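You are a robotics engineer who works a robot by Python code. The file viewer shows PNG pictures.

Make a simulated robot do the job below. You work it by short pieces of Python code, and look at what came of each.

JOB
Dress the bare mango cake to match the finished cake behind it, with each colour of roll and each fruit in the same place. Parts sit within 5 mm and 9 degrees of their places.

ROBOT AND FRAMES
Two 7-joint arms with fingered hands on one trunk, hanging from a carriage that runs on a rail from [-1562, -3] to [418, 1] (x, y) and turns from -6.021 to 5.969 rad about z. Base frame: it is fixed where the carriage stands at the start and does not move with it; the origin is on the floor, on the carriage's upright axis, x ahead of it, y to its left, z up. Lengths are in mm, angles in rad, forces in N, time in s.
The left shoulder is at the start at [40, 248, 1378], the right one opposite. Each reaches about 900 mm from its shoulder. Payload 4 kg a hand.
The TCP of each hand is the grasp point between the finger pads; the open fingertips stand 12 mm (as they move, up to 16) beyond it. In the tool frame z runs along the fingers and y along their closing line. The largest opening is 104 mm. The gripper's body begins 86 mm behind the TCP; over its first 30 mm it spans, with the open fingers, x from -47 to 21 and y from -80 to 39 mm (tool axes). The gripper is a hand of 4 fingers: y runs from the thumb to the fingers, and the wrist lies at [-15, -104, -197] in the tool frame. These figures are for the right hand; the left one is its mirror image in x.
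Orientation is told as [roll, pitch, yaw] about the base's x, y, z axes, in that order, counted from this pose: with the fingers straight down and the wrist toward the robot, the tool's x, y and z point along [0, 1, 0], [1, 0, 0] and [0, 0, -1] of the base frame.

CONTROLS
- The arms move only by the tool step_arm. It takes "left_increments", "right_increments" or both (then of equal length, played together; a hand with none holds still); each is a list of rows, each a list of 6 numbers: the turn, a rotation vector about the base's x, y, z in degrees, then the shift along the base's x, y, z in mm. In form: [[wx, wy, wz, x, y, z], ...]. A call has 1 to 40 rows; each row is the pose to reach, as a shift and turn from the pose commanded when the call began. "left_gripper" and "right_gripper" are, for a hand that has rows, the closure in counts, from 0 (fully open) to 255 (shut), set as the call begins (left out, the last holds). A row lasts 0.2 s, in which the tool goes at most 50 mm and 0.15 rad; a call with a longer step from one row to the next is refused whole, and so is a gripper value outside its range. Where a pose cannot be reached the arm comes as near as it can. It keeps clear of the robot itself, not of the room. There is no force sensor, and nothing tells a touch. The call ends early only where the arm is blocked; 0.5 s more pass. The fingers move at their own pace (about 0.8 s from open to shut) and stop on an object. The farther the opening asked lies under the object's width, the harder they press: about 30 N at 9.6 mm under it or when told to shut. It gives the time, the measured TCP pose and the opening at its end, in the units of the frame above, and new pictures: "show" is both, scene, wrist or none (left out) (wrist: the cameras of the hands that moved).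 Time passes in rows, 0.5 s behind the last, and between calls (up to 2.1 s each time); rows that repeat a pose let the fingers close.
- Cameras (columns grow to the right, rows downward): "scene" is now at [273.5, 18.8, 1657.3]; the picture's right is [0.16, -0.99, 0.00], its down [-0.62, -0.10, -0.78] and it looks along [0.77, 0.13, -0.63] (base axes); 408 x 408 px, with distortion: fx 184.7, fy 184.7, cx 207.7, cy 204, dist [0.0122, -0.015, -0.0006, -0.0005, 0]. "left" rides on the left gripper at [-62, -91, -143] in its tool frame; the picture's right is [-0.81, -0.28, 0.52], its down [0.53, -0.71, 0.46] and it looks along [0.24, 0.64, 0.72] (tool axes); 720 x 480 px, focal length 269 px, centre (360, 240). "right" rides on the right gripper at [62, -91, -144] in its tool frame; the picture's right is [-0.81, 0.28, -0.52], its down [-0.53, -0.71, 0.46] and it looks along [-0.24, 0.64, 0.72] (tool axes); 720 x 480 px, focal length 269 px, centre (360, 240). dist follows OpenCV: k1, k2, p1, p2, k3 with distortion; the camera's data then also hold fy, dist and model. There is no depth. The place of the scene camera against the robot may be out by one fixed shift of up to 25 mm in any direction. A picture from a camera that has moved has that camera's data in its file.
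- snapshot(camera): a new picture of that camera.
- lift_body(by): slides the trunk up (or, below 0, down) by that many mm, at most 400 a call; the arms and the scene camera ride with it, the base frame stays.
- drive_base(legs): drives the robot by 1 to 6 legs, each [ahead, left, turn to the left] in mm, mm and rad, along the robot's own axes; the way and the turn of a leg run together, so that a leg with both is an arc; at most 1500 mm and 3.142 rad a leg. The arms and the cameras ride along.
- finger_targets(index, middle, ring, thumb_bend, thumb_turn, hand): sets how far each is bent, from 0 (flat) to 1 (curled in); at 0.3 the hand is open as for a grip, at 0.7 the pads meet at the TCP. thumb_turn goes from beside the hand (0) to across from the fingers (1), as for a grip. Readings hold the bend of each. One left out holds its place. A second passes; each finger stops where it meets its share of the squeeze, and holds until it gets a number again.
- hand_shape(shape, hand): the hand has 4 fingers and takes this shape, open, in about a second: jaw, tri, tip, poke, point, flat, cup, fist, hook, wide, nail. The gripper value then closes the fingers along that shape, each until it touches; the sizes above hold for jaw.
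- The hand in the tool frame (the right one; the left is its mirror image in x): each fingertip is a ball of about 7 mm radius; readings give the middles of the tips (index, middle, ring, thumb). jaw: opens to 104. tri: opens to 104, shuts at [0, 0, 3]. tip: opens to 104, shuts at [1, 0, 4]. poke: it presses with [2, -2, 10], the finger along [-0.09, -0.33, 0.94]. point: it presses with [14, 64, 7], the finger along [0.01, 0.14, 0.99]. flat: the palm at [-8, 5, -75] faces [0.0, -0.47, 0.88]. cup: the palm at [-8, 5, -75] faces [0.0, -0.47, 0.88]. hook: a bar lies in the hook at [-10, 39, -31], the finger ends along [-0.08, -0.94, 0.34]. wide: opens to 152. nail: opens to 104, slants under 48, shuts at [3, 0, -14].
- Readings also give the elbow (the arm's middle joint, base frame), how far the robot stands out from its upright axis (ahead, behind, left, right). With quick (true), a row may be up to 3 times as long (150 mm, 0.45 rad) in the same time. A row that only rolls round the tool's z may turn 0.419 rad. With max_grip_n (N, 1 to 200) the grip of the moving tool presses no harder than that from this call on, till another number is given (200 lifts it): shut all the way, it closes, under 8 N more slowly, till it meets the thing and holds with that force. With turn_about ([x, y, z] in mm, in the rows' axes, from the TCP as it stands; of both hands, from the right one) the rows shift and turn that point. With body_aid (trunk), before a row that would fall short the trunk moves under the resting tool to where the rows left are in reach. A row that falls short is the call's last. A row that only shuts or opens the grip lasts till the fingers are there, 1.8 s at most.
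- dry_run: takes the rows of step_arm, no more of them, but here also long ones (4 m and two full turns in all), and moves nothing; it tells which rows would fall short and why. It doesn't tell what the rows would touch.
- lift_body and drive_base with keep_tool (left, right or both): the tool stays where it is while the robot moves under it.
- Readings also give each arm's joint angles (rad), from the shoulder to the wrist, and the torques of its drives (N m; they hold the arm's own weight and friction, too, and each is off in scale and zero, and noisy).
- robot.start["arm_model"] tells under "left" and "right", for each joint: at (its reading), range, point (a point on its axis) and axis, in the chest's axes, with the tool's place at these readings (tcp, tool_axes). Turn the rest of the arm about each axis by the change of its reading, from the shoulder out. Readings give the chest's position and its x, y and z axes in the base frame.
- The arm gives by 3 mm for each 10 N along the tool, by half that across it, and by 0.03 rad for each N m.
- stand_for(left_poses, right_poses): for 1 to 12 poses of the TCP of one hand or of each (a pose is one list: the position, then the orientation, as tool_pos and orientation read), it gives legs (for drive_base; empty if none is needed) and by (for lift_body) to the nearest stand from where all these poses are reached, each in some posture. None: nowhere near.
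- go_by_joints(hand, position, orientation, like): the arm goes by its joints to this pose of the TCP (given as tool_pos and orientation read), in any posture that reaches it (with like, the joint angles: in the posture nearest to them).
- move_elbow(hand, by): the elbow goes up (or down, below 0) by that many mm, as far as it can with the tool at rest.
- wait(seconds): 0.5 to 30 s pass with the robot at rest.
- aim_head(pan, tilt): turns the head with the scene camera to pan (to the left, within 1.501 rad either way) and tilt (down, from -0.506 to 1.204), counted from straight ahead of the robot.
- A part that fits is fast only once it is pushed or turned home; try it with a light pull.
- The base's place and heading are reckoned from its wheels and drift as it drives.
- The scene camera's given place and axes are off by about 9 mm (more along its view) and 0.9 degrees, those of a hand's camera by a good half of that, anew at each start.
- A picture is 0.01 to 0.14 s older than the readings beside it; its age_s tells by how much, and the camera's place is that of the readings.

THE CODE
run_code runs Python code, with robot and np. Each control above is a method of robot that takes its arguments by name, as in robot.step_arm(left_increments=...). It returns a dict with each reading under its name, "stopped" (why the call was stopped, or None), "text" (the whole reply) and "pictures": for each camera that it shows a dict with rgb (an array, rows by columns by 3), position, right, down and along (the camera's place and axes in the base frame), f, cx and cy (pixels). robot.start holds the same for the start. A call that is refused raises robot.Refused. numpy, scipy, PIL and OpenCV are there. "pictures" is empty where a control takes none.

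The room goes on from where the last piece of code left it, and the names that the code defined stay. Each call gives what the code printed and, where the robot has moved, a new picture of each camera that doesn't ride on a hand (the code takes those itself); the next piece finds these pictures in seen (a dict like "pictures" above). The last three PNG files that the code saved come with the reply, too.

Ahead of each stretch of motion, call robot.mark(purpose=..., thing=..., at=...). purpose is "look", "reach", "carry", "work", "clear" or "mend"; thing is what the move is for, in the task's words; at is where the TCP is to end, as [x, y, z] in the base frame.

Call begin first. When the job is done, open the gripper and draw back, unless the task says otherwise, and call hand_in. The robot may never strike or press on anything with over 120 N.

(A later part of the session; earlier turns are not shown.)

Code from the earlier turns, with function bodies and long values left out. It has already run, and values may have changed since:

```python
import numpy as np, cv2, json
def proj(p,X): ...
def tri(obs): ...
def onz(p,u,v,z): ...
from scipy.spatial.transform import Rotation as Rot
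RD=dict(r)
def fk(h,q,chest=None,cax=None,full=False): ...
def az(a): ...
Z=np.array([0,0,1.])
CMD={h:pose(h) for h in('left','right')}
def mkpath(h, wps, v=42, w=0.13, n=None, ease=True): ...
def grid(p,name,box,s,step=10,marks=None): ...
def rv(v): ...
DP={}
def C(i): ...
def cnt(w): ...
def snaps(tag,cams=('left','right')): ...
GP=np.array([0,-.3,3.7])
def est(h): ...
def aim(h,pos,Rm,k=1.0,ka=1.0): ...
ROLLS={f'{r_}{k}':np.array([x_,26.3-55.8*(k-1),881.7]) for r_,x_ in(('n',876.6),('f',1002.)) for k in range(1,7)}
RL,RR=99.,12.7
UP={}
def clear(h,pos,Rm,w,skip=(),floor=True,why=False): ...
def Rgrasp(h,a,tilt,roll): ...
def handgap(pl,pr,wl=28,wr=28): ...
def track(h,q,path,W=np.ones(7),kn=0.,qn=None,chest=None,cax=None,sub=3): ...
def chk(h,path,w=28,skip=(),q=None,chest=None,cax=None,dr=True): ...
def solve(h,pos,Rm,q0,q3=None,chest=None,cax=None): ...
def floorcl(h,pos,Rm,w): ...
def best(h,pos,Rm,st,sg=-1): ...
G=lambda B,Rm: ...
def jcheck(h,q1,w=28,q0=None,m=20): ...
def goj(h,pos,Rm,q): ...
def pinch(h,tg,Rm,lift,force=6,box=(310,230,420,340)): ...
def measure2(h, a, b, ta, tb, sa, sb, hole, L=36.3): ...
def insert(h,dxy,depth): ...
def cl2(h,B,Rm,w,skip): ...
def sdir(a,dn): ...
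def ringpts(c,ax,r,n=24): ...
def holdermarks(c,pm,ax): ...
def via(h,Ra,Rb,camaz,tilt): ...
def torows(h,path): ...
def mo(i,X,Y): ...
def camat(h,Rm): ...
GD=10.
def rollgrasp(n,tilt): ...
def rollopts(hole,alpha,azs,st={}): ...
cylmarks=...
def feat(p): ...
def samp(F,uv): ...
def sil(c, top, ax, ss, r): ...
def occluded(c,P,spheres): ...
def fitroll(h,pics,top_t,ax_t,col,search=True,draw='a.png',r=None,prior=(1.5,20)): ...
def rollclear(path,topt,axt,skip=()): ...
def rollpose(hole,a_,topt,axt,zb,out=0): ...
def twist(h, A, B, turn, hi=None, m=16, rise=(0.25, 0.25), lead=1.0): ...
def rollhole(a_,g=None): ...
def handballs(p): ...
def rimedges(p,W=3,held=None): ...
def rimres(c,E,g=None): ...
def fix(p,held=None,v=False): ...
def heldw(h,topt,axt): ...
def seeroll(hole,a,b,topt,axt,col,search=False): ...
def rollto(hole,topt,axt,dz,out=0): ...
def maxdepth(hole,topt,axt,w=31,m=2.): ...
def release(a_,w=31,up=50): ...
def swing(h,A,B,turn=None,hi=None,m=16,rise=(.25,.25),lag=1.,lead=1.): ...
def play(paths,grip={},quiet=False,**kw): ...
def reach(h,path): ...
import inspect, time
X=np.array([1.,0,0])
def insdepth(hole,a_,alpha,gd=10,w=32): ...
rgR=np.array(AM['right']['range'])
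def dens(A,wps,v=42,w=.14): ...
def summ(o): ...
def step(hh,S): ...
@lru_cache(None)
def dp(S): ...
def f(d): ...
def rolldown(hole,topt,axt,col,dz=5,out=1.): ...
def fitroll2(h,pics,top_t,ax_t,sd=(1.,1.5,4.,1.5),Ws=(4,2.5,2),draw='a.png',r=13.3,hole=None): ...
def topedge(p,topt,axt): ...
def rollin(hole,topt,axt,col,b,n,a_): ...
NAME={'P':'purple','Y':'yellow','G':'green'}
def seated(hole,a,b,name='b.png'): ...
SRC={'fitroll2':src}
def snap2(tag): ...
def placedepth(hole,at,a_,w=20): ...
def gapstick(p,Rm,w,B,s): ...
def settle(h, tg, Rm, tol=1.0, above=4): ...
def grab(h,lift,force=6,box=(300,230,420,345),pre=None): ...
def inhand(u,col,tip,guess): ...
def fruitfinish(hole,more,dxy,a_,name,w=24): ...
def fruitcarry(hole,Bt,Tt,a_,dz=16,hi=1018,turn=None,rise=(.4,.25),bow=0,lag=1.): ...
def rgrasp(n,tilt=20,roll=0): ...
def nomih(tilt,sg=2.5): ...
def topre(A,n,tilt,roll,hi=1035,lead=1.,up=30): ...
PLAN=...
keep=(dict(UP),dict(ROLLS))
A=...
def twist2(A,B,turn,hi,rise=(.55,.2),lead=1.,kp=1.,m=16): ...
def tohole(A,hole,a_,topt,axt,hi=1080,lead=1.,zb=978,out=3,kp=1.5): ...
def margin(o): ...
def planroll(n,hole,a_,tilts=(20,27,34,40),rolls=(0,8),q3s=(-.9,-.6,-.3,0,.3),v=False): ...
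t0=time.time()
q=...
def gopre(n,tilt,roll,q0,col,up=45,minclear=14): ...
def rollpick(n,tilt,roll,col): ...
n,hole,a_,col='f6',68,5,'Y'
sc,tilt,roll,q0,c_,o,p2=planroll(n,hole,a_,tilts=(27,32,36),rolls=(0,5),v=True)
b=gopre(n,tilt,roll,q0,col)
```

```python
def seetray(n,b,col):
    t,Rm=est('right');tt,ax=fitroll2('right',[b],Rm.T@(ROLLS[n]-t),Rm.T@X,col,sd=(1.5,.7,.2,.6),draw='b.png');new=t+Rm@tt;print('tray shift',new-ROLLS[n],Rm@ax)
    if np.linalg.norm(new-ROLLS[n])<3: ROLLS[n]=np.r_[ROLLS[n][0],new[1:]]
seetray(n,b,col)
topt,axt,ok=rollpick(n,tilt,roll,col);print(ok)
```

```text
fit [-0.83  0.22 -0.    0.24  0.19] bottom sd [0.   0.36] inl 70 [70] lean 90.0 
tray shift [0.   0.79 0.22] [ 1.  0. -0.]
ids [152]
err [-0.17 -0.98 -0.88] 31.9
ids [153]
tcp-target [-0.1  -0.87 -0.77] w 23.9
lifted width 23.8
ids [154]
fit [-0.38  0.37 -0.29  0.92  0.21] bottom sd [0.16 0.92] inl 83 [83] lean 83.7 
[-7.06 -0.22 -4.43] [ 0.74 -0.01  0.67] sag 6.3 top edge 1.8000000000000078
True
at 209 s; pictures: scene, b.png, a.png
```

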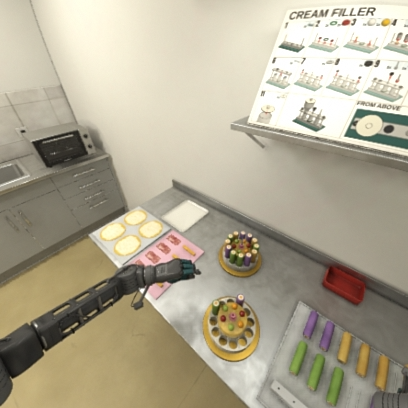

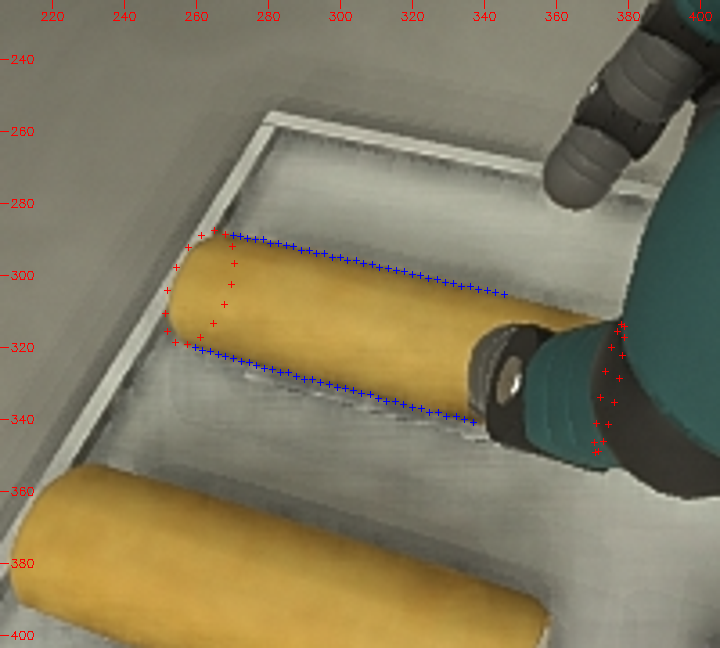

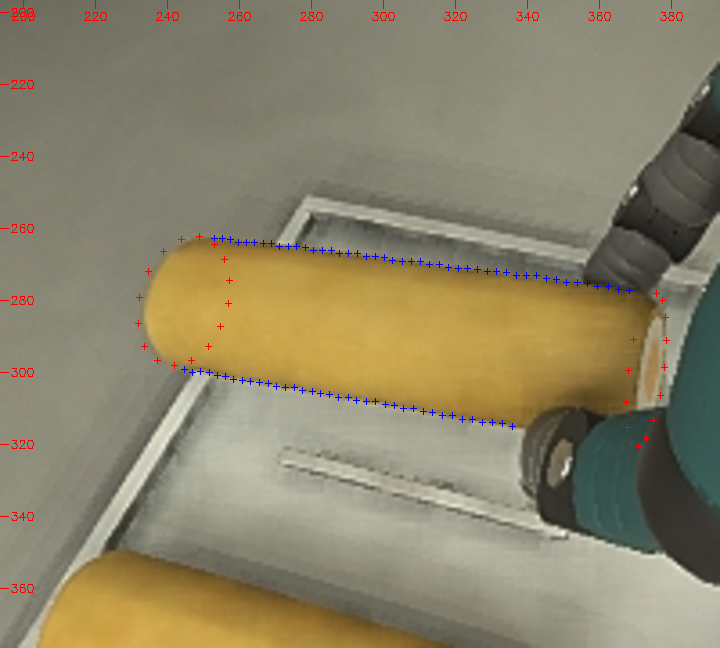

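```python
def relax(topt,axt,deg=3.5):
    g=topt+GD*axt;ax=rv([0,deg,0])@axt;ax=ax if ax[2]<axt[2] else rv([0,-deg,0])@axt;return g-GD*ax,ax
def rollcarry(n,hole,a_,col,topt,axt,**kw):
    topt,axt=relax(topt,axt);path=tohole(CMD['right'],hole,a_,topt,axt,**kw);o=chk('right',path,23,(n,),dr=False);rc=rollclear(path,topt,axt,(n,));print(summ(o),rc,'hands',handgap([CMD['left']],path))
    if not reach('right',path) or rc[0][0]<8 or min(x[2][3][1] for x in o)<-425: print('NOT RUN');return None
    robot.mark(purpose='carry',thing=NAME[col]+' roll',at=rollpose(hole,a_,topt,axt,880)[0].round(1).tolist())
    if not play({'right':path}): return None
    a,b=snap2('over %d'%hole);hw=heldw('right',topt,axt);fix(b,hw)
    topt,axt=fitroll2('right',[a,b],topt,axt,col,sd=(.8,1.5,4,1.5),Ws=(8,5,3,2),hole=hole);return topt,axt,a,b
topt,axt,a,b=rollcarry(n,hole,a_,col,topt,axt)
```

```text
right rows 24 min clear (36.7, 'f5', [0.0, -21.0, 8.0, 4.0]) at 0 forearm 111 ikerr 0.0 end q [ 0.71  0.34 -1.11  1.78 -0.03 -1.1  -0.14] elb [ 780. -149. 1148.] min elb y -355.0
('err 0.0 marg 0.29(j4) min|q6| 1.09 elby -354..-149 step 0.14', [0.7, 0.3, -1.1, 1.8, -0.0, -1.1, -0.1]) ((12.2, 'up98'), 23) hands (39, 23)
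right pos [ 892.5  315.7 1070.3] err [ 0.19 -0.16  1.6 ] angerr [-0.1  -0.29  0.12] w 23.1 q [0.71, 0.335, -1.105, 1.782, -0.037, -1.101, -0.145] elb [779.9, -151.3, 1148.2]
ids [155, 156]
fix right 51 edges 0 pts [-0.4  -0.5  -0.69  0.    0.01  0.01] med 0.20
fit [ 0.62 -1.54 -0.69 -0.16  0.16] bottom sd [0.18 0.14] inl 164 [85, 80] lean 1.0 ('bottom-hole', array([ 4.16,  3.71, 75.05]))
at 214 s; pictures: scene, a.png
```

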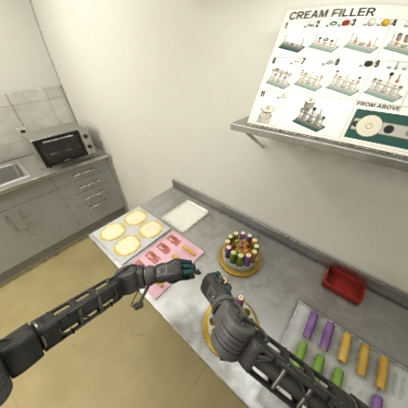

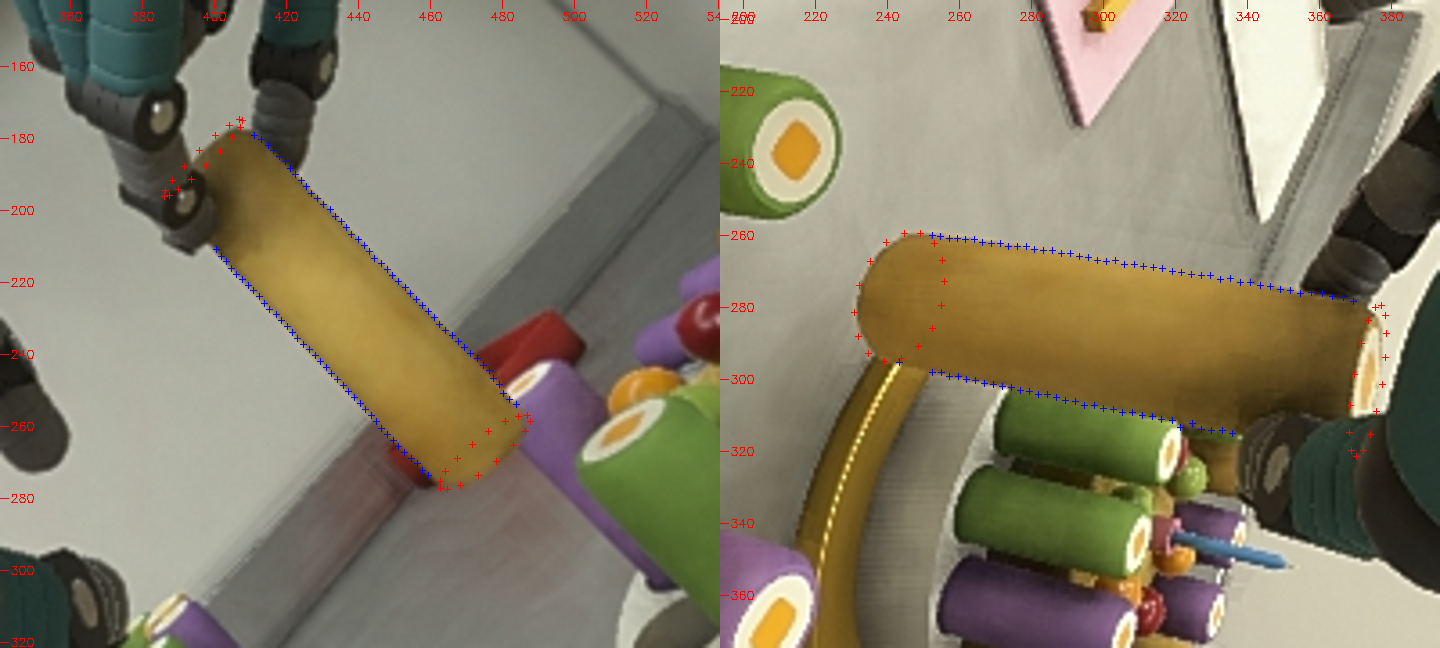

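```python
def rolltok(hole,topt,axt,dz,out,k=.5):
    t,Rm=est('right');s=Rm@axt;ax=np.cross(s,-Z);Rn=Rot.from_rotvec(ax).as_matrix()@Rm
    return aim('right',rollhole(hole)+out*az(hole)+[0,0,dz]-Rn@(topt+RL*axt),Rn,k=k)
def rolldown(hole,topt,axt,col,dz=5):
    path=mkpath('right',[rolltok(hole,topt,axt,52,2.5),rolltok(hole,topt,axt,28,1.),rolltok(hole,topt,axt,dz,.7)],v=22)
    hc_=min(clear('right',p,Rm,23) for p,Rm in path);print('hand clear %.1f'%hc_,handgap([CMD['left']],path))
    play({'right':path},quiet=True)
    a,b=snap2('hover');fix(b,heldw('right',topt,axt));return (*fitroll2('right',[a,b],topt,axt,col,sd=(.4,.5,.8,.3),Ws=(3,2),hole=hole,draw='b.png'),a,b)
def rollin(hole,topt,axt,col,b,n,a_,nxt=None):
    d0,zb,dep,c_=maxdepth(hole,topt,axt,w=32);dep=min(dep,28);e0=topedge(b,topt,axt);p0,Rc=CMD['right'];d=np.r_[d0,0]*.85;print('depth',dep,c_)
    if np.linalg.norm(d0)>4 or zb<2: print('OFF');return False
    s1=zb+7;play({'right':[(p0+d-Z*z,Rc) for z in(s1*.15,s1*.5,s1)]},quiet=True)
    a2,b2=snap2('in');DP[b2['id']]=DP[b['id']].copy();e1=topedge(b2,topt,axt);print('top edge %.1f %.1f'%(e0,e1),'w',RD['right_width'])
    t2,a2_=fitroll2('right',[a2,b2],topt,axt,col,sd=(.6,.8,2,1),Ws=(3,2),hole=hole)
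    if abs(e1-e0)>1.6 or np.degrees(np.arccos(min(a2_@axt,1)))>3: print('NOT IN?');return False
    return rollend(hole,col,n,a_,dep-7,topt,axt)
def rollend(hole,col,n,a_,r_,topt,axt):
    p0,Rc=CMD['right'];top,ax=heldw('right',topt,axt);d=np.r_[(rollhole(hole)-(top+ax*RL*.75))[:2],0]*.6
    play({'right':[(p0+d*u-Z*r_*u,Rc) for u in((.3,.7,1) if r_>12 else(.5,1))]},quiet=True)
    p0,Rc=CMD['right'];bk=-az(a_);endp=p0+bk*12+np.array([0,-12,0]);endp[2]=1048
    robot.mark(purpose='clear',thing=NAME[col]+' roll',at=endp.round(1).tolist())
    play({'right':[CMD['right']]},grip={'right':cnt(33)},quiet=True)
    play({'right':[(p0+Z*7,Rc),(p0+bk*2+Z*24,Rc),((p0+bk*2+Z*24+endp)/2+Z*4,Rc),(endp,Rc)]})
    UP[hole]=col;ROLLS.pop(n);a,b=snap2('done %d'%hole);seated(hole,a,b,'c.png');return True
topt,axt,a,b=rolldown(hole,topt,axt,col)
print(rollin(hole,topt,axt,col,b,n,a_))
```

```text
hand clear 27.7 (39, 0)
ids [157, 158]
fix right 66 edges 0 pts [-0.48  0.13 -0.37  0.    0.01 -0.  ] med 0.17
fit [ 0.17 -0.48  0.27  0.14  0.21] bottom sd [0.44 0.25] inl 90 [54, 36] lean 0.6 ('bottom-hole', array([0.18, 0.14, 4.54]))
depth 28 (4.0, 'ph60', [0.0, -30.0, -7.0, 10.0])
ids [159, 160]
top edge 0.2 0.2 w 23.1
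fit [-0.03  0.24 -0.07  0.13  0.14] bottom sd [0.86 0.53] inl 68 [46, 22] lean 0.5 ('bottom-hole', array([-0.21,  0.64, -7.67]))
right pos [ 878.4  300.8 1046.7] err [ 0.62  1.53 -1.3 ] angerr [-0.02  0.1   0.03] w 33.6 q [0.66, 0.374, -1.124, 1.819, -0.066, -1.084, -0.105] elb [770.6, -165.2, 1138.3]
ids [161, 162]
True
at 221 s; pictures: scene, b.png, a.png, c.png
```

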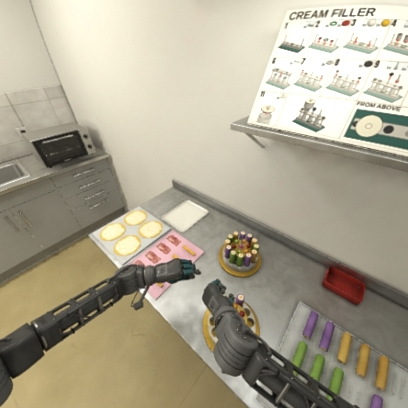

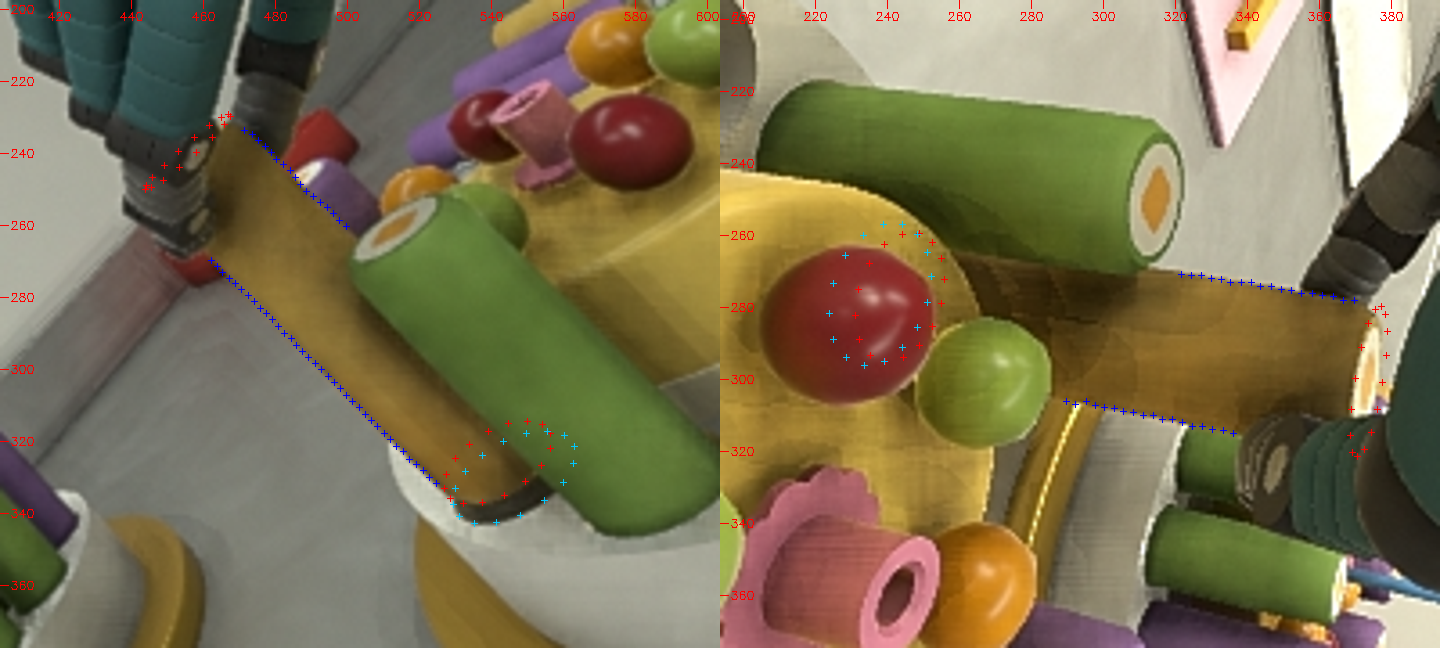

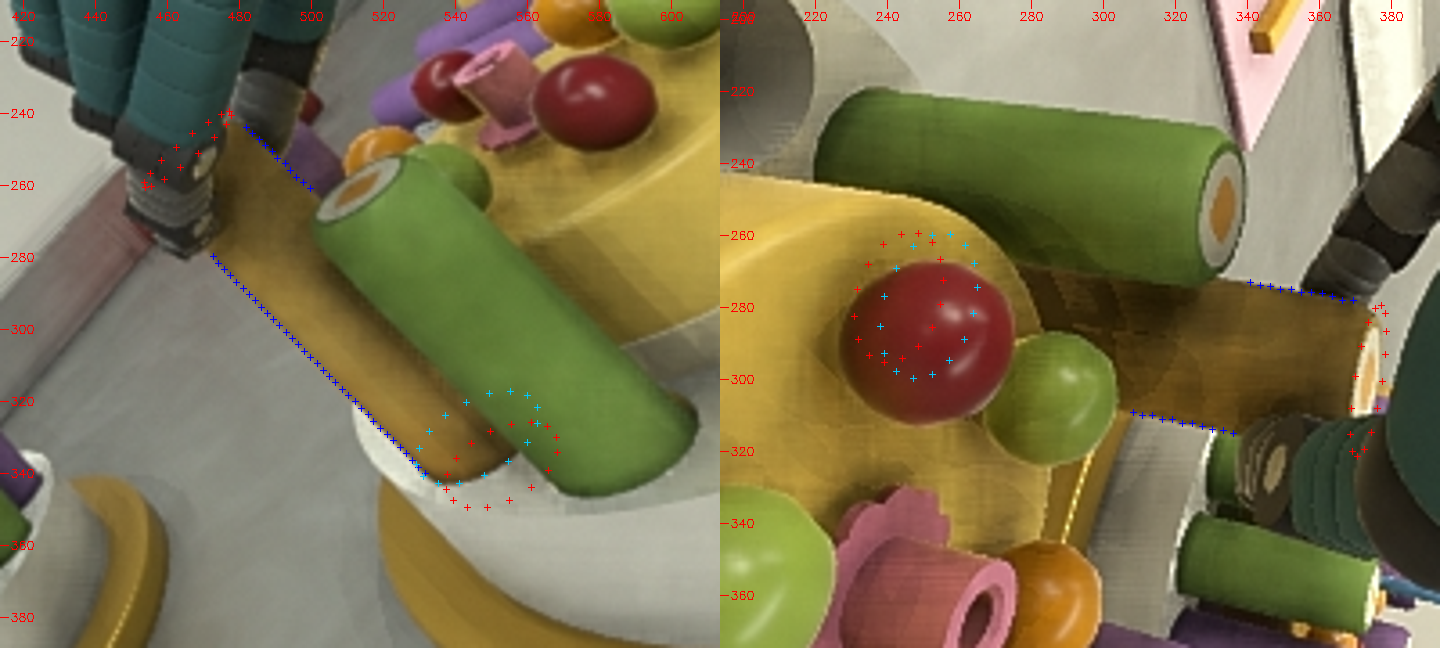

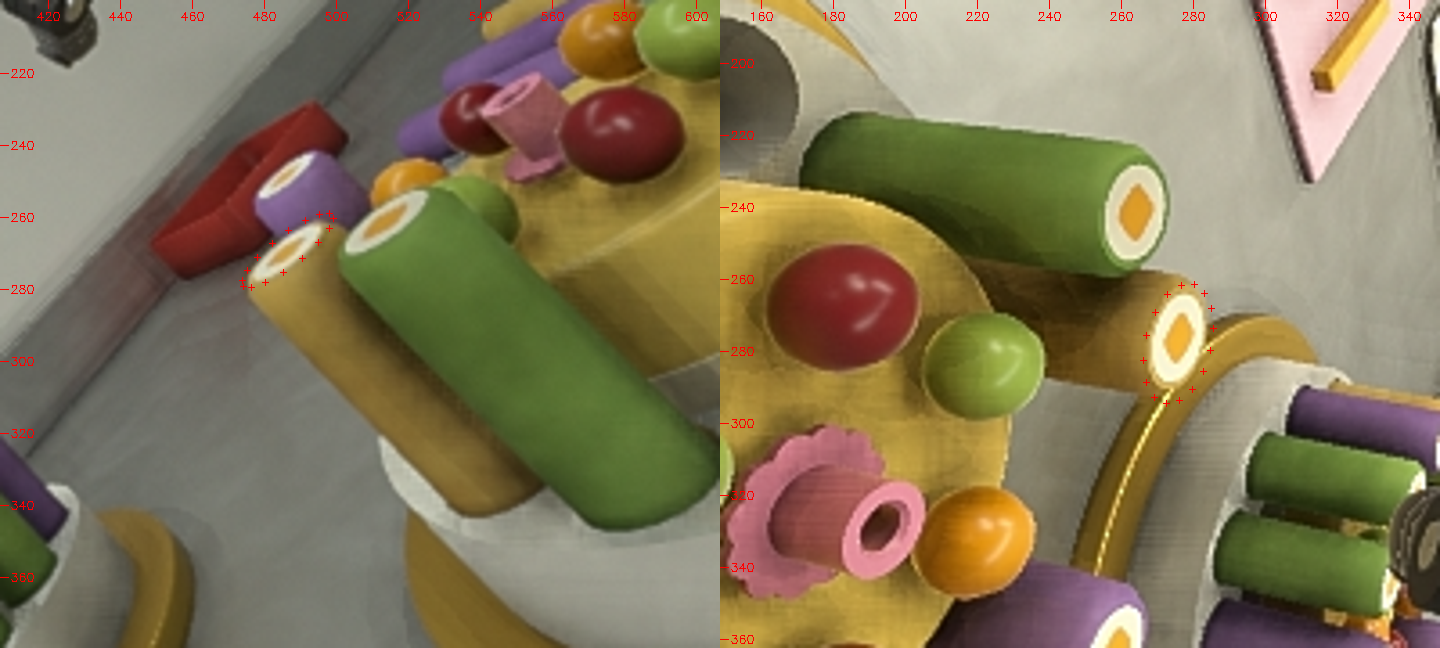

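```python
def fetch(n,hole,a_,col,**kw):
    sc,tilt,roll,q0,c_,o,p2=planroll(n,hole,a_,**kw);print('tilt',tilt,'roll',roll,c_,q0.round(2),summ(o),'depth',insdepth(hole,a_,87-tilt))
    b=gopre(n,tilt,roll,q0,col)
    if b is None: return None
    seetray(n,b,col);topt,axt,ok=rollpick(n,tilt,roll,col)
    return (topt,axt) if ok else None
n,hole,a_,col='n5',38,-20,'P'
res=fetch(n,hole,a_,col,tilts=(25,30,33),rolls=(0,5));print(res)
```

```text
tilt 33 roll 0 (4.9, 'rack') [-0.47  0.16 -0.    2.13 -0.69 -1.63  2.34] ('err 0.3 marg 0.26(j6) min|q6| 1.20 elby -325..-93 step 0.27', [0.5, 0.1, -1.0, 1.4, -0.5, -1.2, 0.1]) depth 26
right joint path min clear (24.3, 'n3', [0.0, -27.0, 8.0, 4.0]) at 18 min z 928.0 min elb y -299.0 q [-0.47  0.17  0.    2.15 -0.69 -1.65  2.32]
right pos [ 886.  -197.1  928.9] err [-0.88  0.3  -0.5 ] angerr [ 0.23 -0.06 -0.13] w 33.6 q [-0.469, 0.157, 0.01, 2.154, -0.691, -1.641, 2.313] elb [479.8, -297.3, 1077.7]
t 224.0
ids [163]
fit [-0.39  0.23 -0.    0.11  0.16] bottom sd [0.   0.36] inl 72 [72] lean 90.0 
tray shift [0.   0.37 0.23] [ 1.  0. -0.]
ids [164]
err [ 1.25  1.01 -0.12] 33.6
ids [165]
tcp-target [1.21 0.66 0.02] w 24.7
lifted width 24.4
ids [166]
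fit [-0.14  0.51 -0.31  0.18  0.13] bottom sd [0.18 0.92] inl 82 [82] lean 83.6 
[-8.92 -0.1  -4.22] [ 0.77 -0.01  0.63] sag 6.4 top edge 1.2000000000000082
(array([-8.92, -0.1 , -4.22]), array([ 0.77, -0.01,  0.63]))
at 227 s; pictures: scene, b.png, a.png
```

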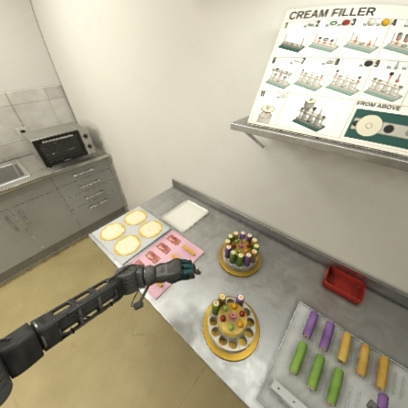

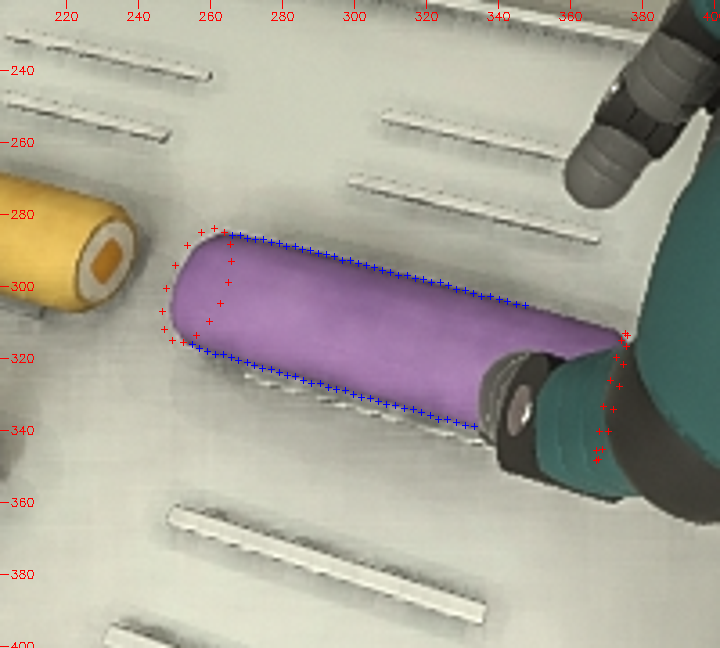

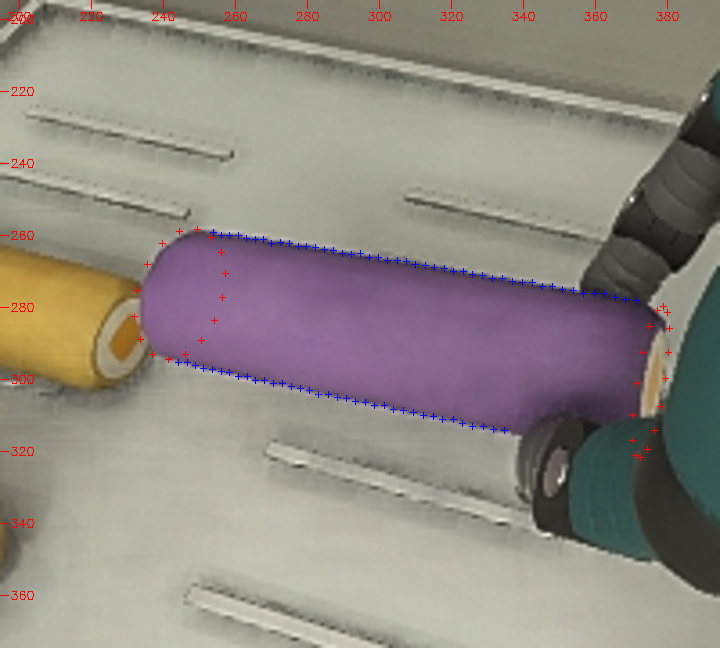

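```python
topt,axt=res
r_=rollcarry(n,hole,a_,col,topt,axt)
if r_:
    topt,axt,a,b=r_;top,ax=heldw('right',topt,axt)
    if np.linalg.norm((top+RL*ax-rollhole(hole))[:2])<14:
        topt,axt,a,b=rolldown(hole,topt,axt,col);print(maxdepth(hole,topt,axt,w=33))
```

```text
right rows 22 min clear (44.4, 'rack', [-30.0, 24.0, -33.0, 10.0]) at 0 forearm 138 ikerr 0.0 end q [ 0.62  0.12 -0.99  1.61 -0.4  -1.38 -0.02] elb [ 732.  -96. 1122.] min elb y -338.0
('err 0.0 marg 0.20(j6) min|q6| 1.38 elby -337..-96 step 0.13', [0.6, 0.1, -1.0, 1.6, -0.4, -1.4, -0.0]) ((12.1, 'up8'), 20) hands (41, 21)
right pos [ 919.8  294.1 1066.1] err [-0.57 -1.22 -1.18] angerr [-0.11  0.06 -0.23] w 24.3 q [0.586, 0.093, -0.948, 1.609, -0.433, -1.37, -0.049] elb [718.8, -94.2, 1118.4]
ids [167, 168]
fix right 24 edges 0 pts [ 0.05 -0.03 -0.01 -0.01 -0.01  0.03] med 0.21
fit [ 0.85 -1.24 -0.22 -0.37  0.13] bottom sd [0.25 0.13] inl 162 [84, 80] lean 0.2 ('bottom-hole', array([ 4.22,  1.24, 73.3 ]))
hand clear 21.3 (33, 2)
ids [169, 170]
fix right 44 edges 0 pts [-0.15 -0.72 -0.29 -0.01 -0.    0.01] med 0.16
fit [ 0.1  -0.13  0.2  -0.01  0.18] bottom sd [0.83 0.41] inl 55 [26, 30] lean 0.3 ('bottom-hole', array([0.68, 0.59, 4.76]))
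(array([-0.68, -0.59]), np.float64(4.757263805945513), np.float64(23.0), (2.0, 'ph0', [0.0, -27.0, -2.0, 9.0]))
at 234 s; pictures: scene, a.png, b.png
```

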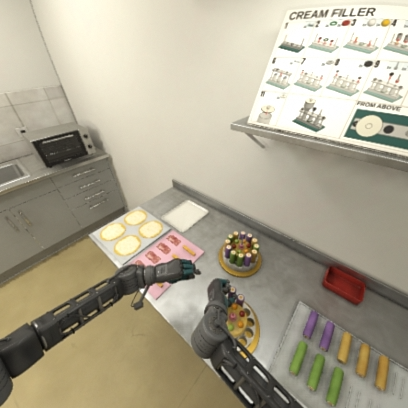

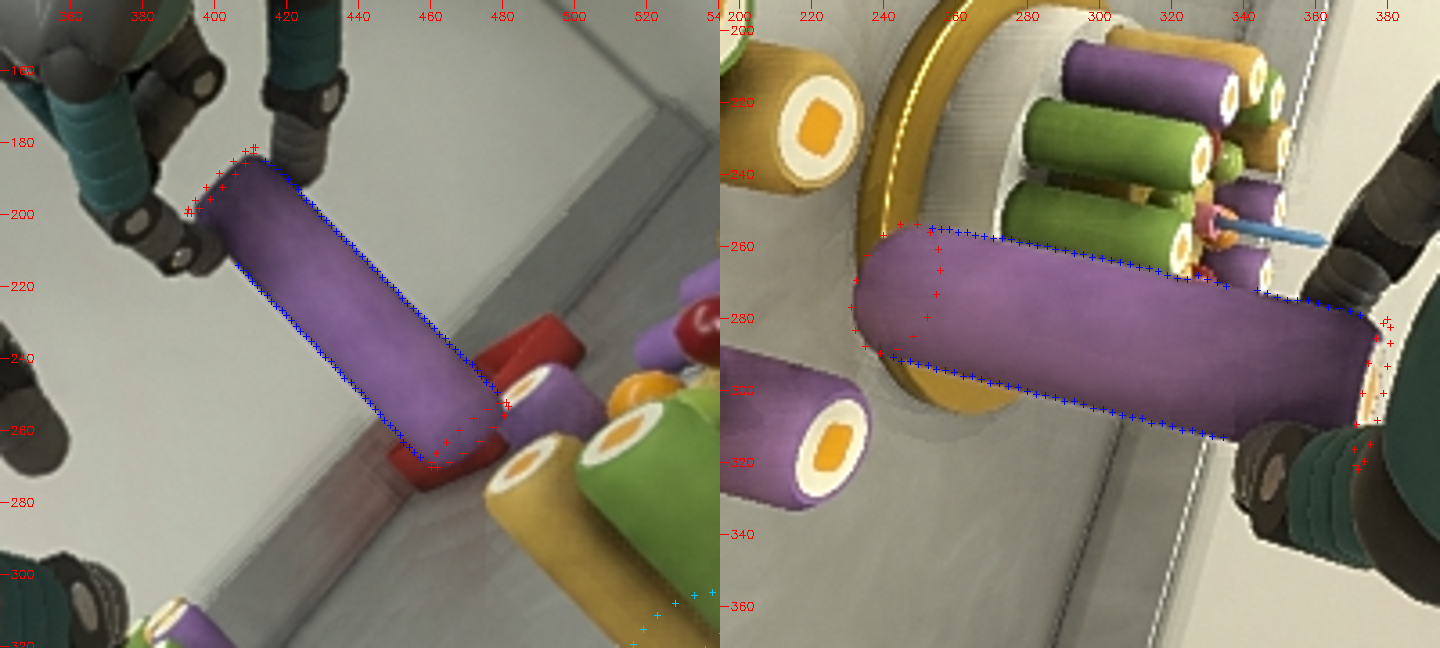

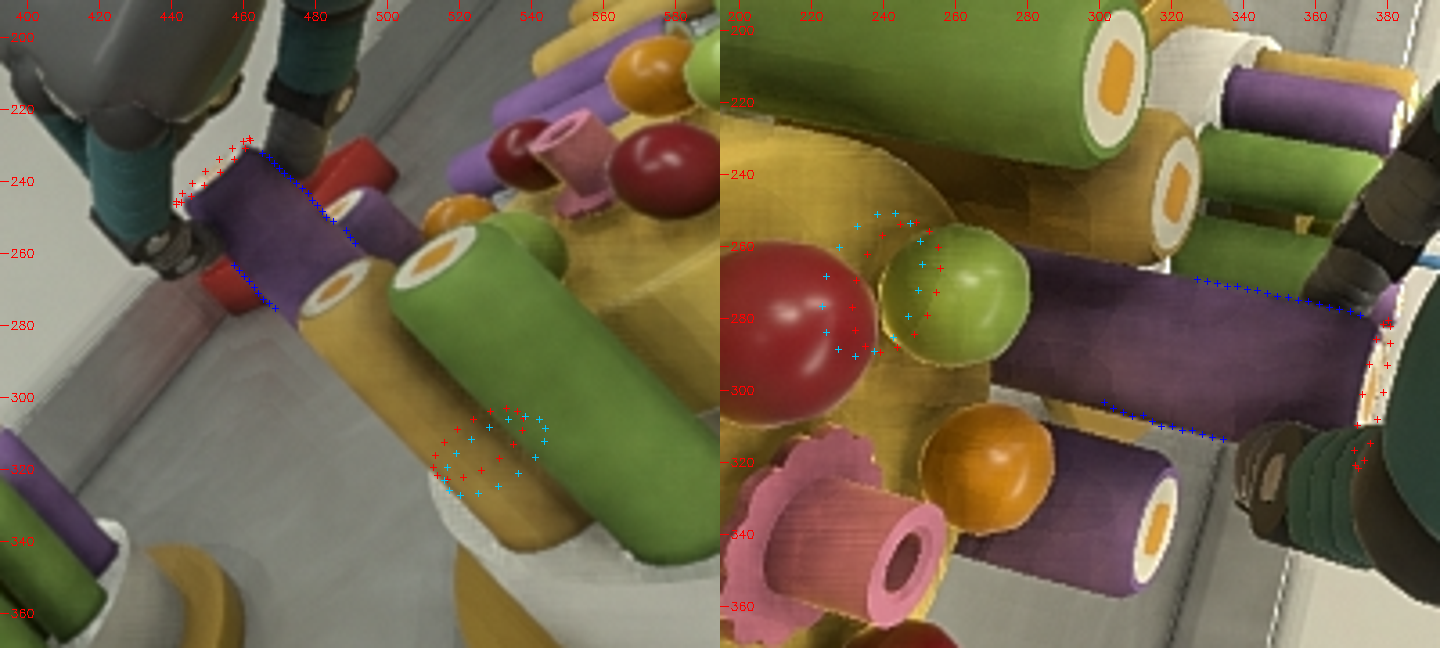

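```python
src=inspect.getsource(rollin).replace('w=32','w=34');exec(src);SRC['rollin']=src
print(rollin(hole,topt,axt,col,b,n,a_))
```

```text
depth 22.0 (2.8, 'ph0', [0.0, -28.0, -2.0, 9.0])
ids [171, 172]
top edge -0.2 -0.2 w 24.3
fit [ 0.27 -0.42  0.02  0.31  0.07] bottom sd [2.04 1.19] inl 28 [14, 14] lean 0.1 ('bottom-hole', array([ 1.01, -0.6 , -7.13]))
right pos [ 904.6  285.1 1047.2] err [-0.2  -0.77 -0.8 ] angerr [-0.05 -0.11 -0.23] w 35.4 q [0.534, 0.11, -0.97, 1.639, -0.473, -1.367, -0.017] elb [713.2, -106.2, 1104.8]
ids [173, 174]
True
at 239 s; pictures: scene, a.png, c.png
```

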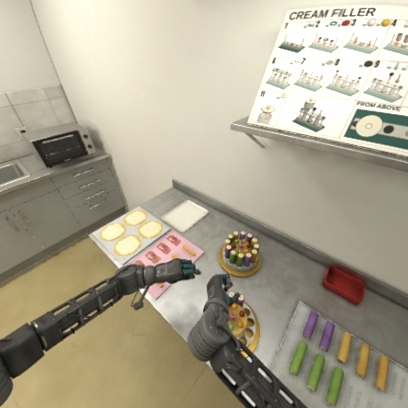

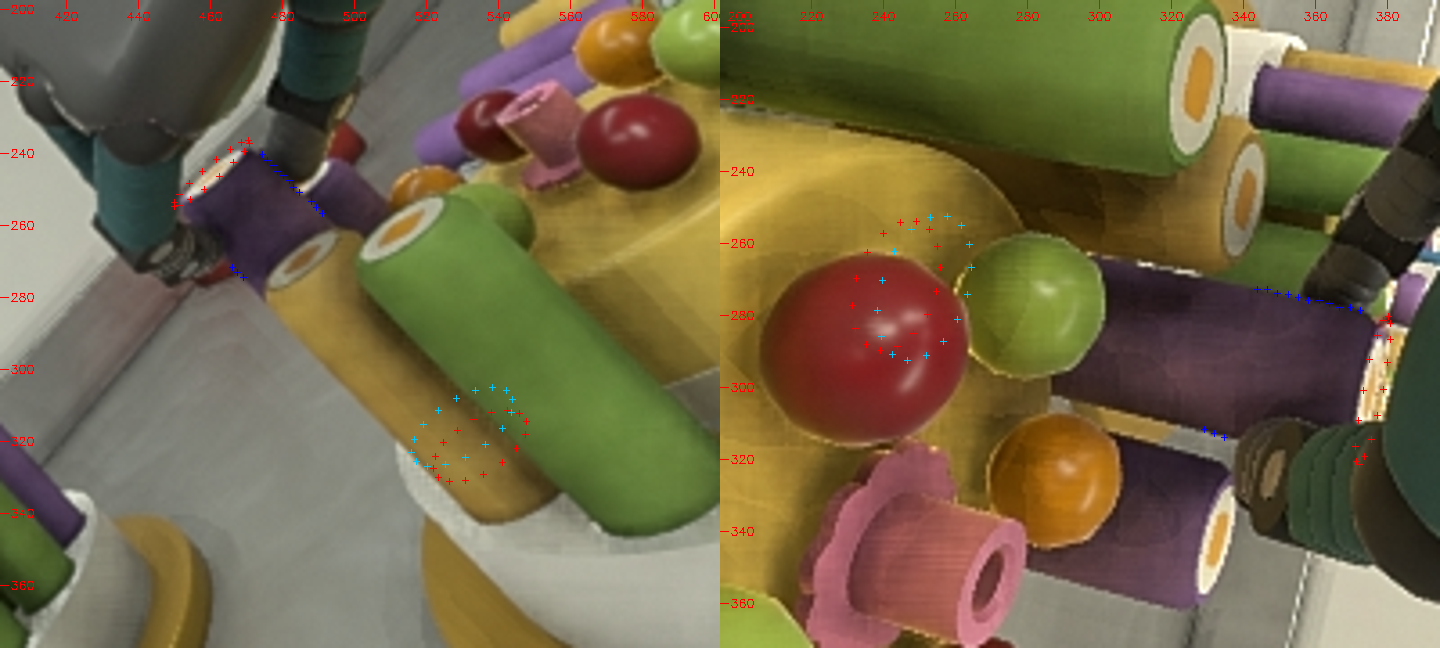

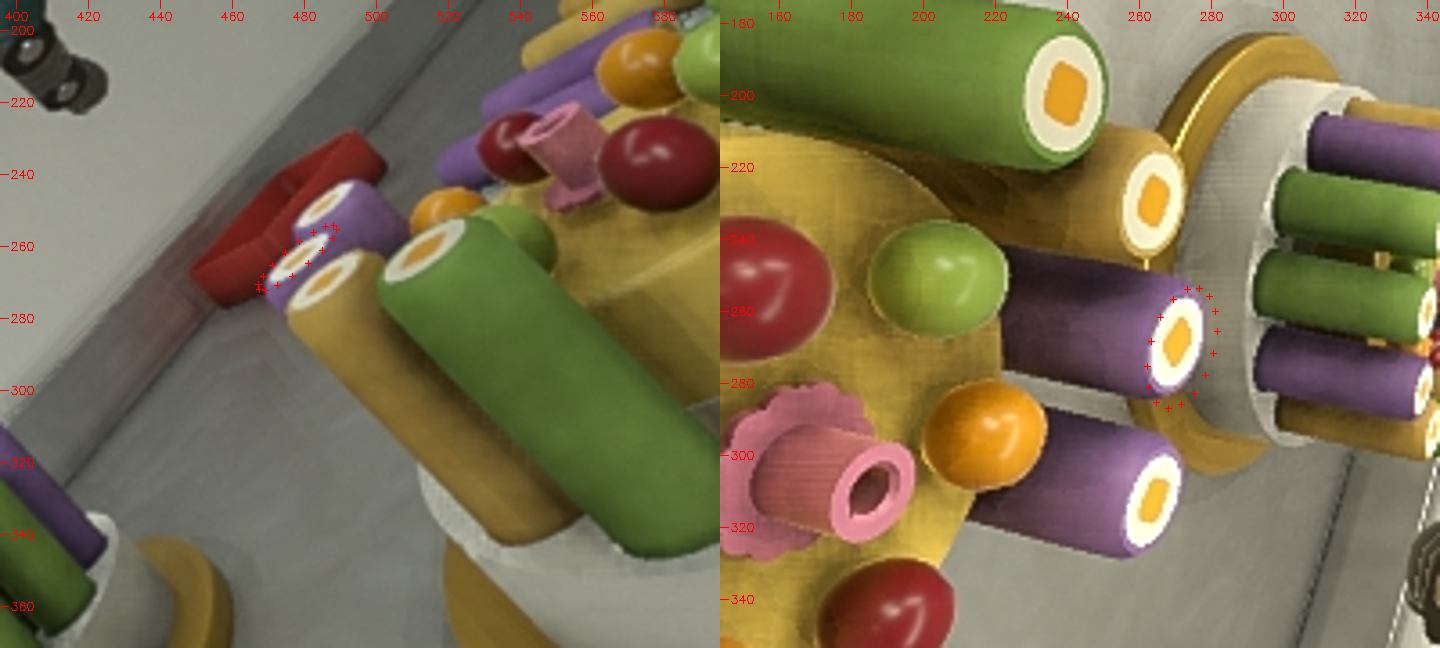

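```python
for a_ in(-55,-48,10,40):
    sc,tilt,roll,q0,c_,o,p2=planroll('f5',-22,a_,tilts=(30,36),rolls=(0,));tt,ax=nomih(tilt)
    print(a_,tilt,q0.round(2),summ(o),'depth',insdepth(-22,a_,87-tilt,w=34),len(p2),min(clear('right',p,R_,22,('f5',),True,True) for p,R_ in p2)[:2],handgap([CMD['left']],p2))
# joint-space carry through the straight wrist
for a_ in(45,60):
    tt,ax=nomih(34);tg,Rg=rgrasp('f5',34);hv=rollpose(-22,a_,tt,ax,980,3);q0=solve('right',tg+[0,0,60],Rg,[0,.2,0,1.8,-.6,-1.6,2.2],q3=0)
    for q3 in(-.5,-.8):
        q1=solve('right',*hv,[.5,.4,q3,1.6,-1.4,.7,.5],q3=q3);P=jcheck('right',q1,23,q0);print(a_,rollclear(P,tt,ax,('f5',)),insdepth(-22,a_,53,w=34))
```

```text
-55 36 [-0.16  0.33  0.    1.82 -0.54 -1.59  2.37] ('err 0.3 marg 0.01(j6) min|q6| 1.52 elby -297..-58 step 0.29', [0.6, -0.0, -1.0, 1.2, -0.5, -1.7, 0.5]) depth 20 19 (39.0, 'f4') (94, 18)
-48 36 [-0.16  0.33  0.    1.82 -0.54 -1.59  2.37] ('err 0.2 marg 0.08(j6) min|q6| 1.52 elby -303..-79 step 0.27', [0.6, 0.1, -1.0, 1.3, -0.5, -1.6, 0.4]) depth 17 20 (38.8, 'f4') (97, 19)
10 36 [-0.16  0.33  0.    1.82 -0.54 -1.59  2.37] ('err 0.3 marg 0.30(j4) min|q6| 0.75 elby -375..-248 step 0.29', [0.7, 0.7, -1.3, 1.8, -0.1, -0.7, 0.0]) depth 14 25 (38.0, 'f4') (133, 24)
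40 36 [-0.09 -0.09  0.3   1.82 -0.85 -1.33  2.06] ('err 2.9 marg 0.24(j4) min|q6| 0.11 elby -393..-173 step 0.40', [1.1, 0.8, -1.8, 1.7, 0.3, -0.1, -0.2]) depth 31 28 (37.5, 'f4') (150, 27)
right joint path min clear (42.5, 'f5', [0.0, -19.0, 3.0, 8.0]) at 0 min z 944.0 min elb y -298.0 q [ 0.35  0.54 -0.5   1.85 -2.02  0.88  1.49]
45 ((13.4, 'up8'), 20) 31
right joint path min clear (42.5, 'f5', [0.0, -19.0, 3.0, 8.0]) at 0 min z 944.0 min elb y -298.0 q [ 0.55  0.75 -0.8   1.85 -1.91  0.65  1.62]
45 ((13.4, 'up8'), 20) 31
right joint path min clear (42.5, 'f5', [0.0, -19.0, 3.0, 8.0]) at 0 min z 944.0 min elb y -298.0 q [ 0.45  0.55 -0.5   1.7  -1.68  1.04  1.13]
60 ((13.4, 'up8'), 20) 27
right joint path min clear (42.5, 'f5', [0.0, -19.0, 3.0, 8.0]) at 0 min z 944.0 min elb y -298.0 q [ 0.62  0.74 -0.8   1.7  -1.47  0.82  1.13]
60 ((13.4, 'up8'), 20) 27
at 239 s; pictures: none, as the robot has not moved
```

```python
n,hole,a_,col='f5',-22,45,'Y';tilt,roll=33,0
tg,Rg=rgrasp(n,tilt,roll);print(clear('right',tg,Rg,35,(n,),True,True));q0=solve('right',tg+[0,0,35],Rg,[0,.2,0,1.8,-.6,-1.6,2.2],q3=0.05)
b=gopre(n,tilt,roll,q0,col)
if b is not None:
    seetray(n,b,col);topt,axt,ok=rollpick(n,tilt,roll,col);print(ok)
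def jcarry(n,hole,a_,col,topt,axt,qlike,run=True):
    topt,axt=relax(topt,axt);hv=rollpose(hole,a_,topt,axt,980,3);q1=solve('right',*hv,qlike,q3=qlike[2]);P=jcheck('right',q1,23,m=30)
    cl_=[rollclear([x],topt,axt,(n,))[0][0] for x in P];print([int(x) for x in cl_],handgap([CMD['left']],P))
    if not run or min(cl_)<10: return None
    robot.mark(purpose='carry',thing=NAME[col]+' roll',at=rollpose(hole,a_,topt,axt,880)[0].round(1).tolist())
    goj('right',*hv,q1)
    a,b=snap2('over %d'%hole);hw=heldw('right',topt,axt);fix(b,hw)
    topt,axt=fitroll2('right',[a,b],topt,axt,col,sd=(.8,1.5,4,1.5),Ws=(8,5,3,2),hole=hole);return topt,axt,a,b
jcarry(n,hole,a_,col,topt,axt,[.35,.54,-.5,1.85,-2,.88,1.5],run=False)
```

```text
(1.8, 'f4', [0.0, -37.0, -18.0, 12.0])
right joint path min clear (20.9, 'f3', [0.0, -24.0, 3.0, 8.0]) at 17 min z 926.0 min elb y -276.0 q [-0.13  0.29  0.05  1.84 -0.54 -1.62  2.26]
right pos [1011.3 -197.3  927.7] err [-0.38  0.1  -1.7 ] angerr [ 0.11  0.05 -0.01] w 35.4 q [-0.134, 0.291, 0.052, 1.845, -0.536, -1.625, 2.255] elb [590.2, -277.1, 1062.4]
t 241.9
ids [175]
fit [-0.56  0.27  0.    0.19  0.2 ] bottom sd [0.   0.35] inl 72 [72] lean 90.0 
tray shift [0.   0.53 0.27] [1. 0. 0.]
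ids [176]
err [ 0.07  0.04 -0.74] 35.4
ids [177]
tcp-target [ 0.4  -0.16 -0.35] w 26.2
lifted width 24.8
ids [178]
fit [-0.44  0.3  -0.5   0.68  0.21] bottom sd [0.17 0.92] inl 83 [83] lean 83.6 
[-8.16 -0.32 -3.93] [ 0.77 -0.01  0.63] sag 6.4 top edge 1.2000000000000082
True
right joint path min clear (23.2, 'f5', [0.0, -19.0, 3.0, 8.0]) at 0 min z 924.0 min elb y -276.0 q [ 0.35  0.54 -0.5   1.85 -2.01  0.86  1.48]
[36, 43, 55, 71, 92, 115, 134, 156, 177, 195, 215, 229, 244, 238, 229, 222, 214, 207, 200, 191, 175, 158, 140, 123, 104, 86, 67, 50, 33, 17, 13] (146, 28)
at 246 s; pictures: scene, b.png, a.png
```

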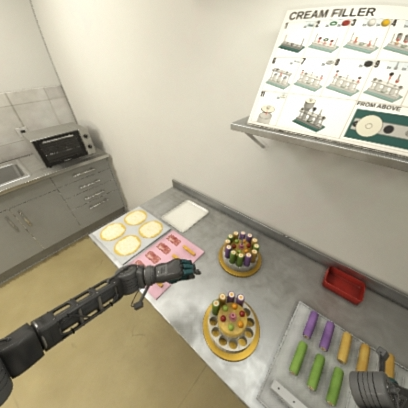

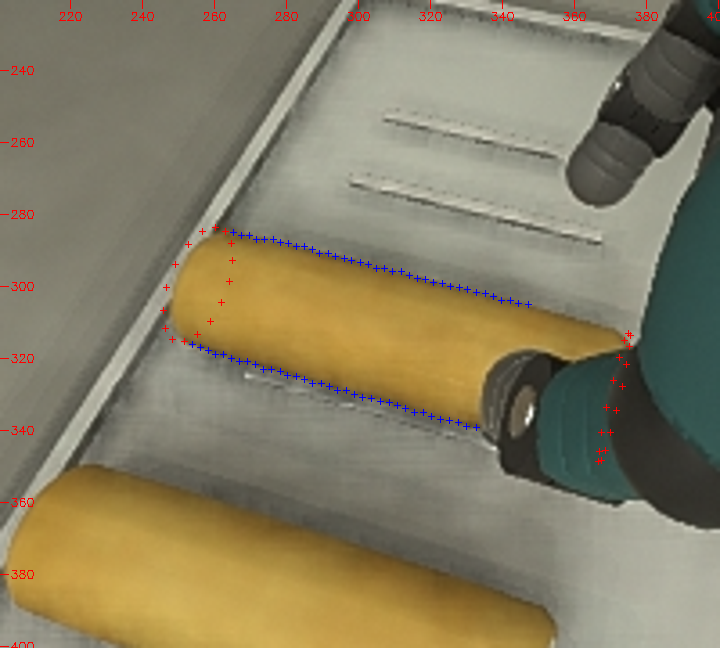

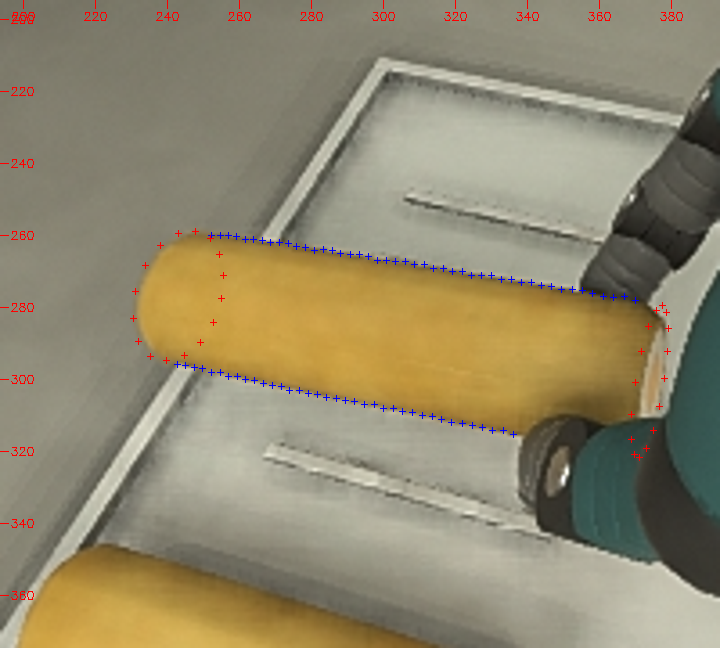

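```python
tt,ax=relax(topt,axt);hv=rollpose(hole,a_,tt,ax,980,3);q1=solve('right',*hv,[.35,.54,-.5,1.85,-2,.88,1.5],q3=-.5);P=jcheck('right',q1,23,m=10)
A_,B_=P[0][0],P[-1][0];dl=(B_-A_)/np.linalg.norm(B_-A_)
for p,R_ in P: print(p.round(),(p+R_@(tt+RL*ax)).round(),'off line %.0f'%np.linalg.norm(np.cross(p-A_,dl)))
# shelf's front left corner from the scene picture and the left hand's picture
print(tri([(C(99),170/2.6,347/2.6),(C(97),168/1.6,248/1.6)]),tri([(C(99),170/2.6,347/2.6),(C(107),700/1.5,0)])[1])
print([onz(C(99),u/2.6,v/2.6,1400).round() for u,v in((170,347),(600,368),(1000,385))],[onz(C(99),u/2.6,v/2.6,1300).round() for u,v in((170,347),(600,368),(1000,385))])
```

```text
right joint path min clear (23.2, 'f5', [0.0, -19.0, 3.0, 8.0]) at 0 min z 924.0 min elb y -276.0 q [ 0.35  0.54 -0.5   1.85 -2.01  0.86  1.48]
[1011. -197.  924.] [1101. -196.  917.] off line 0
[1071. -152.  980.] [1157. -126.  991.] off line 80
[1110.  -94. 1042.] [1181.  -43. 1064.] off line 144
[1124.  -27. 1102.] [1175.   44. 1126.] off line 188
[1116.   44. 1151.] [1143.  128. 1167.] off line 207
[1088.  111. 1182.] [1093.  201. 1181.] off line 202
[1050.  169. 1192.] [1038.  255. 1168.] off line 176
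[1007.  212. 1181.] [ 987.  285. 1132.] off line 135
[ 970.  237. 1152.] [ 950.  290. 1082.] off line 86
[ 943.  241. 1112.] [ 931.  269. 1027.] off line 39
[ 931.  225. 1070.] [933. 226. 980.] off line 0
(array([1149.12,  499.08, 1470.85]), [1.4, 1.4]) [244.9, 244.9]
[array([1334.,  689., 1400.]), array([1346.,   28., 1400.]), array([1366., -493., 1400.])] [array([1597.,  961., 1300.]), array([1614.,   36., 1300.]), array([1642., -694., 1300.])]
at 246 s; pictures: none, as the robot has not moved
```

```python
import io,contextlib
def offline(P):
    A_,B_=P[0][0],P[-1][0];dl=(B_-A_)/np.linalg.norm(B_-A_);return max(np.linalg.norm(np.cross(p-A_,dl)) for p,_ in P)
def jp(q0,q1,m=20): return [fk('right',q0+s*(q1-q0)) for s in np.linspace(0,1,m+1)]
qn=np.array(RD['right_joint angles'])
for a2 in(38,45):
    hv=rollpose(hole,a2,tt,ax,980,3)
    for q3 in(-.2,-.5,-.8,-1.1,-1.4):
        q1=solve('right',*hv,[.35,.54,q3,1.85,-2,.88,1.5],q3=q3);P=jp(qn,q1);print(a2,q1.round(2),'off %.0f'%offline(P),rollclear(P,tt,ax,(n,)),insdepth(hole,a2,55,w=35))
```

```text
38 [ 0.17  0.15 -0.2   1.91 -2.35  1.11  1.39] off 196 ((13.4, 'up8'), 20) 31
38 [ 0.31  0.52 -0.5   1.91 -2.22  0.83  1.68] off 210 ((13.4, 'up8'), 20) 31
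38 [ 0.52  0.74 -0.8   1.91 -2.19  0.62  1.91] off 223 ((13.4, 'up8'), 20) 31
38 [ 0.75  0.86 -1.1   1.91 -2.23  0.47  2.12] off 234 ((13.4, 'up8'), 20) 31
38 [ 1.    0.91 -1.4   1.91 -2.34  0.35  2.38] off 243 ((13.4, 'up8'), 20) 31
45 [ 0.21  0.2  -0.2   1.85 -2.19  1.15  1.28] off 199 ((13.4, 'up8'), 20) 31
45 [ 0.35  0.54 -0.5   1.85 -2.01  0.86  1.48] off 208 ((13.4, 'up8'), 20) 31
45 [ 0.55  0.75 -0.8   1.85 -1.91  0.63  1.62] off 216 ((13.4, 'up8'), 20) 31
45 [ 0.78  0.87 -1.1   1.85 -1.85  0.46  1.73] off 221 ((13.4, 'up8'), 20) 31
45 [ 1.02  0.92 -1.4   1.85 -1.82  0.32  1.83] off 223 ((13.4, 'up8'), 20) 31
at 246 s; pictures: none, as the robot has not moved
```

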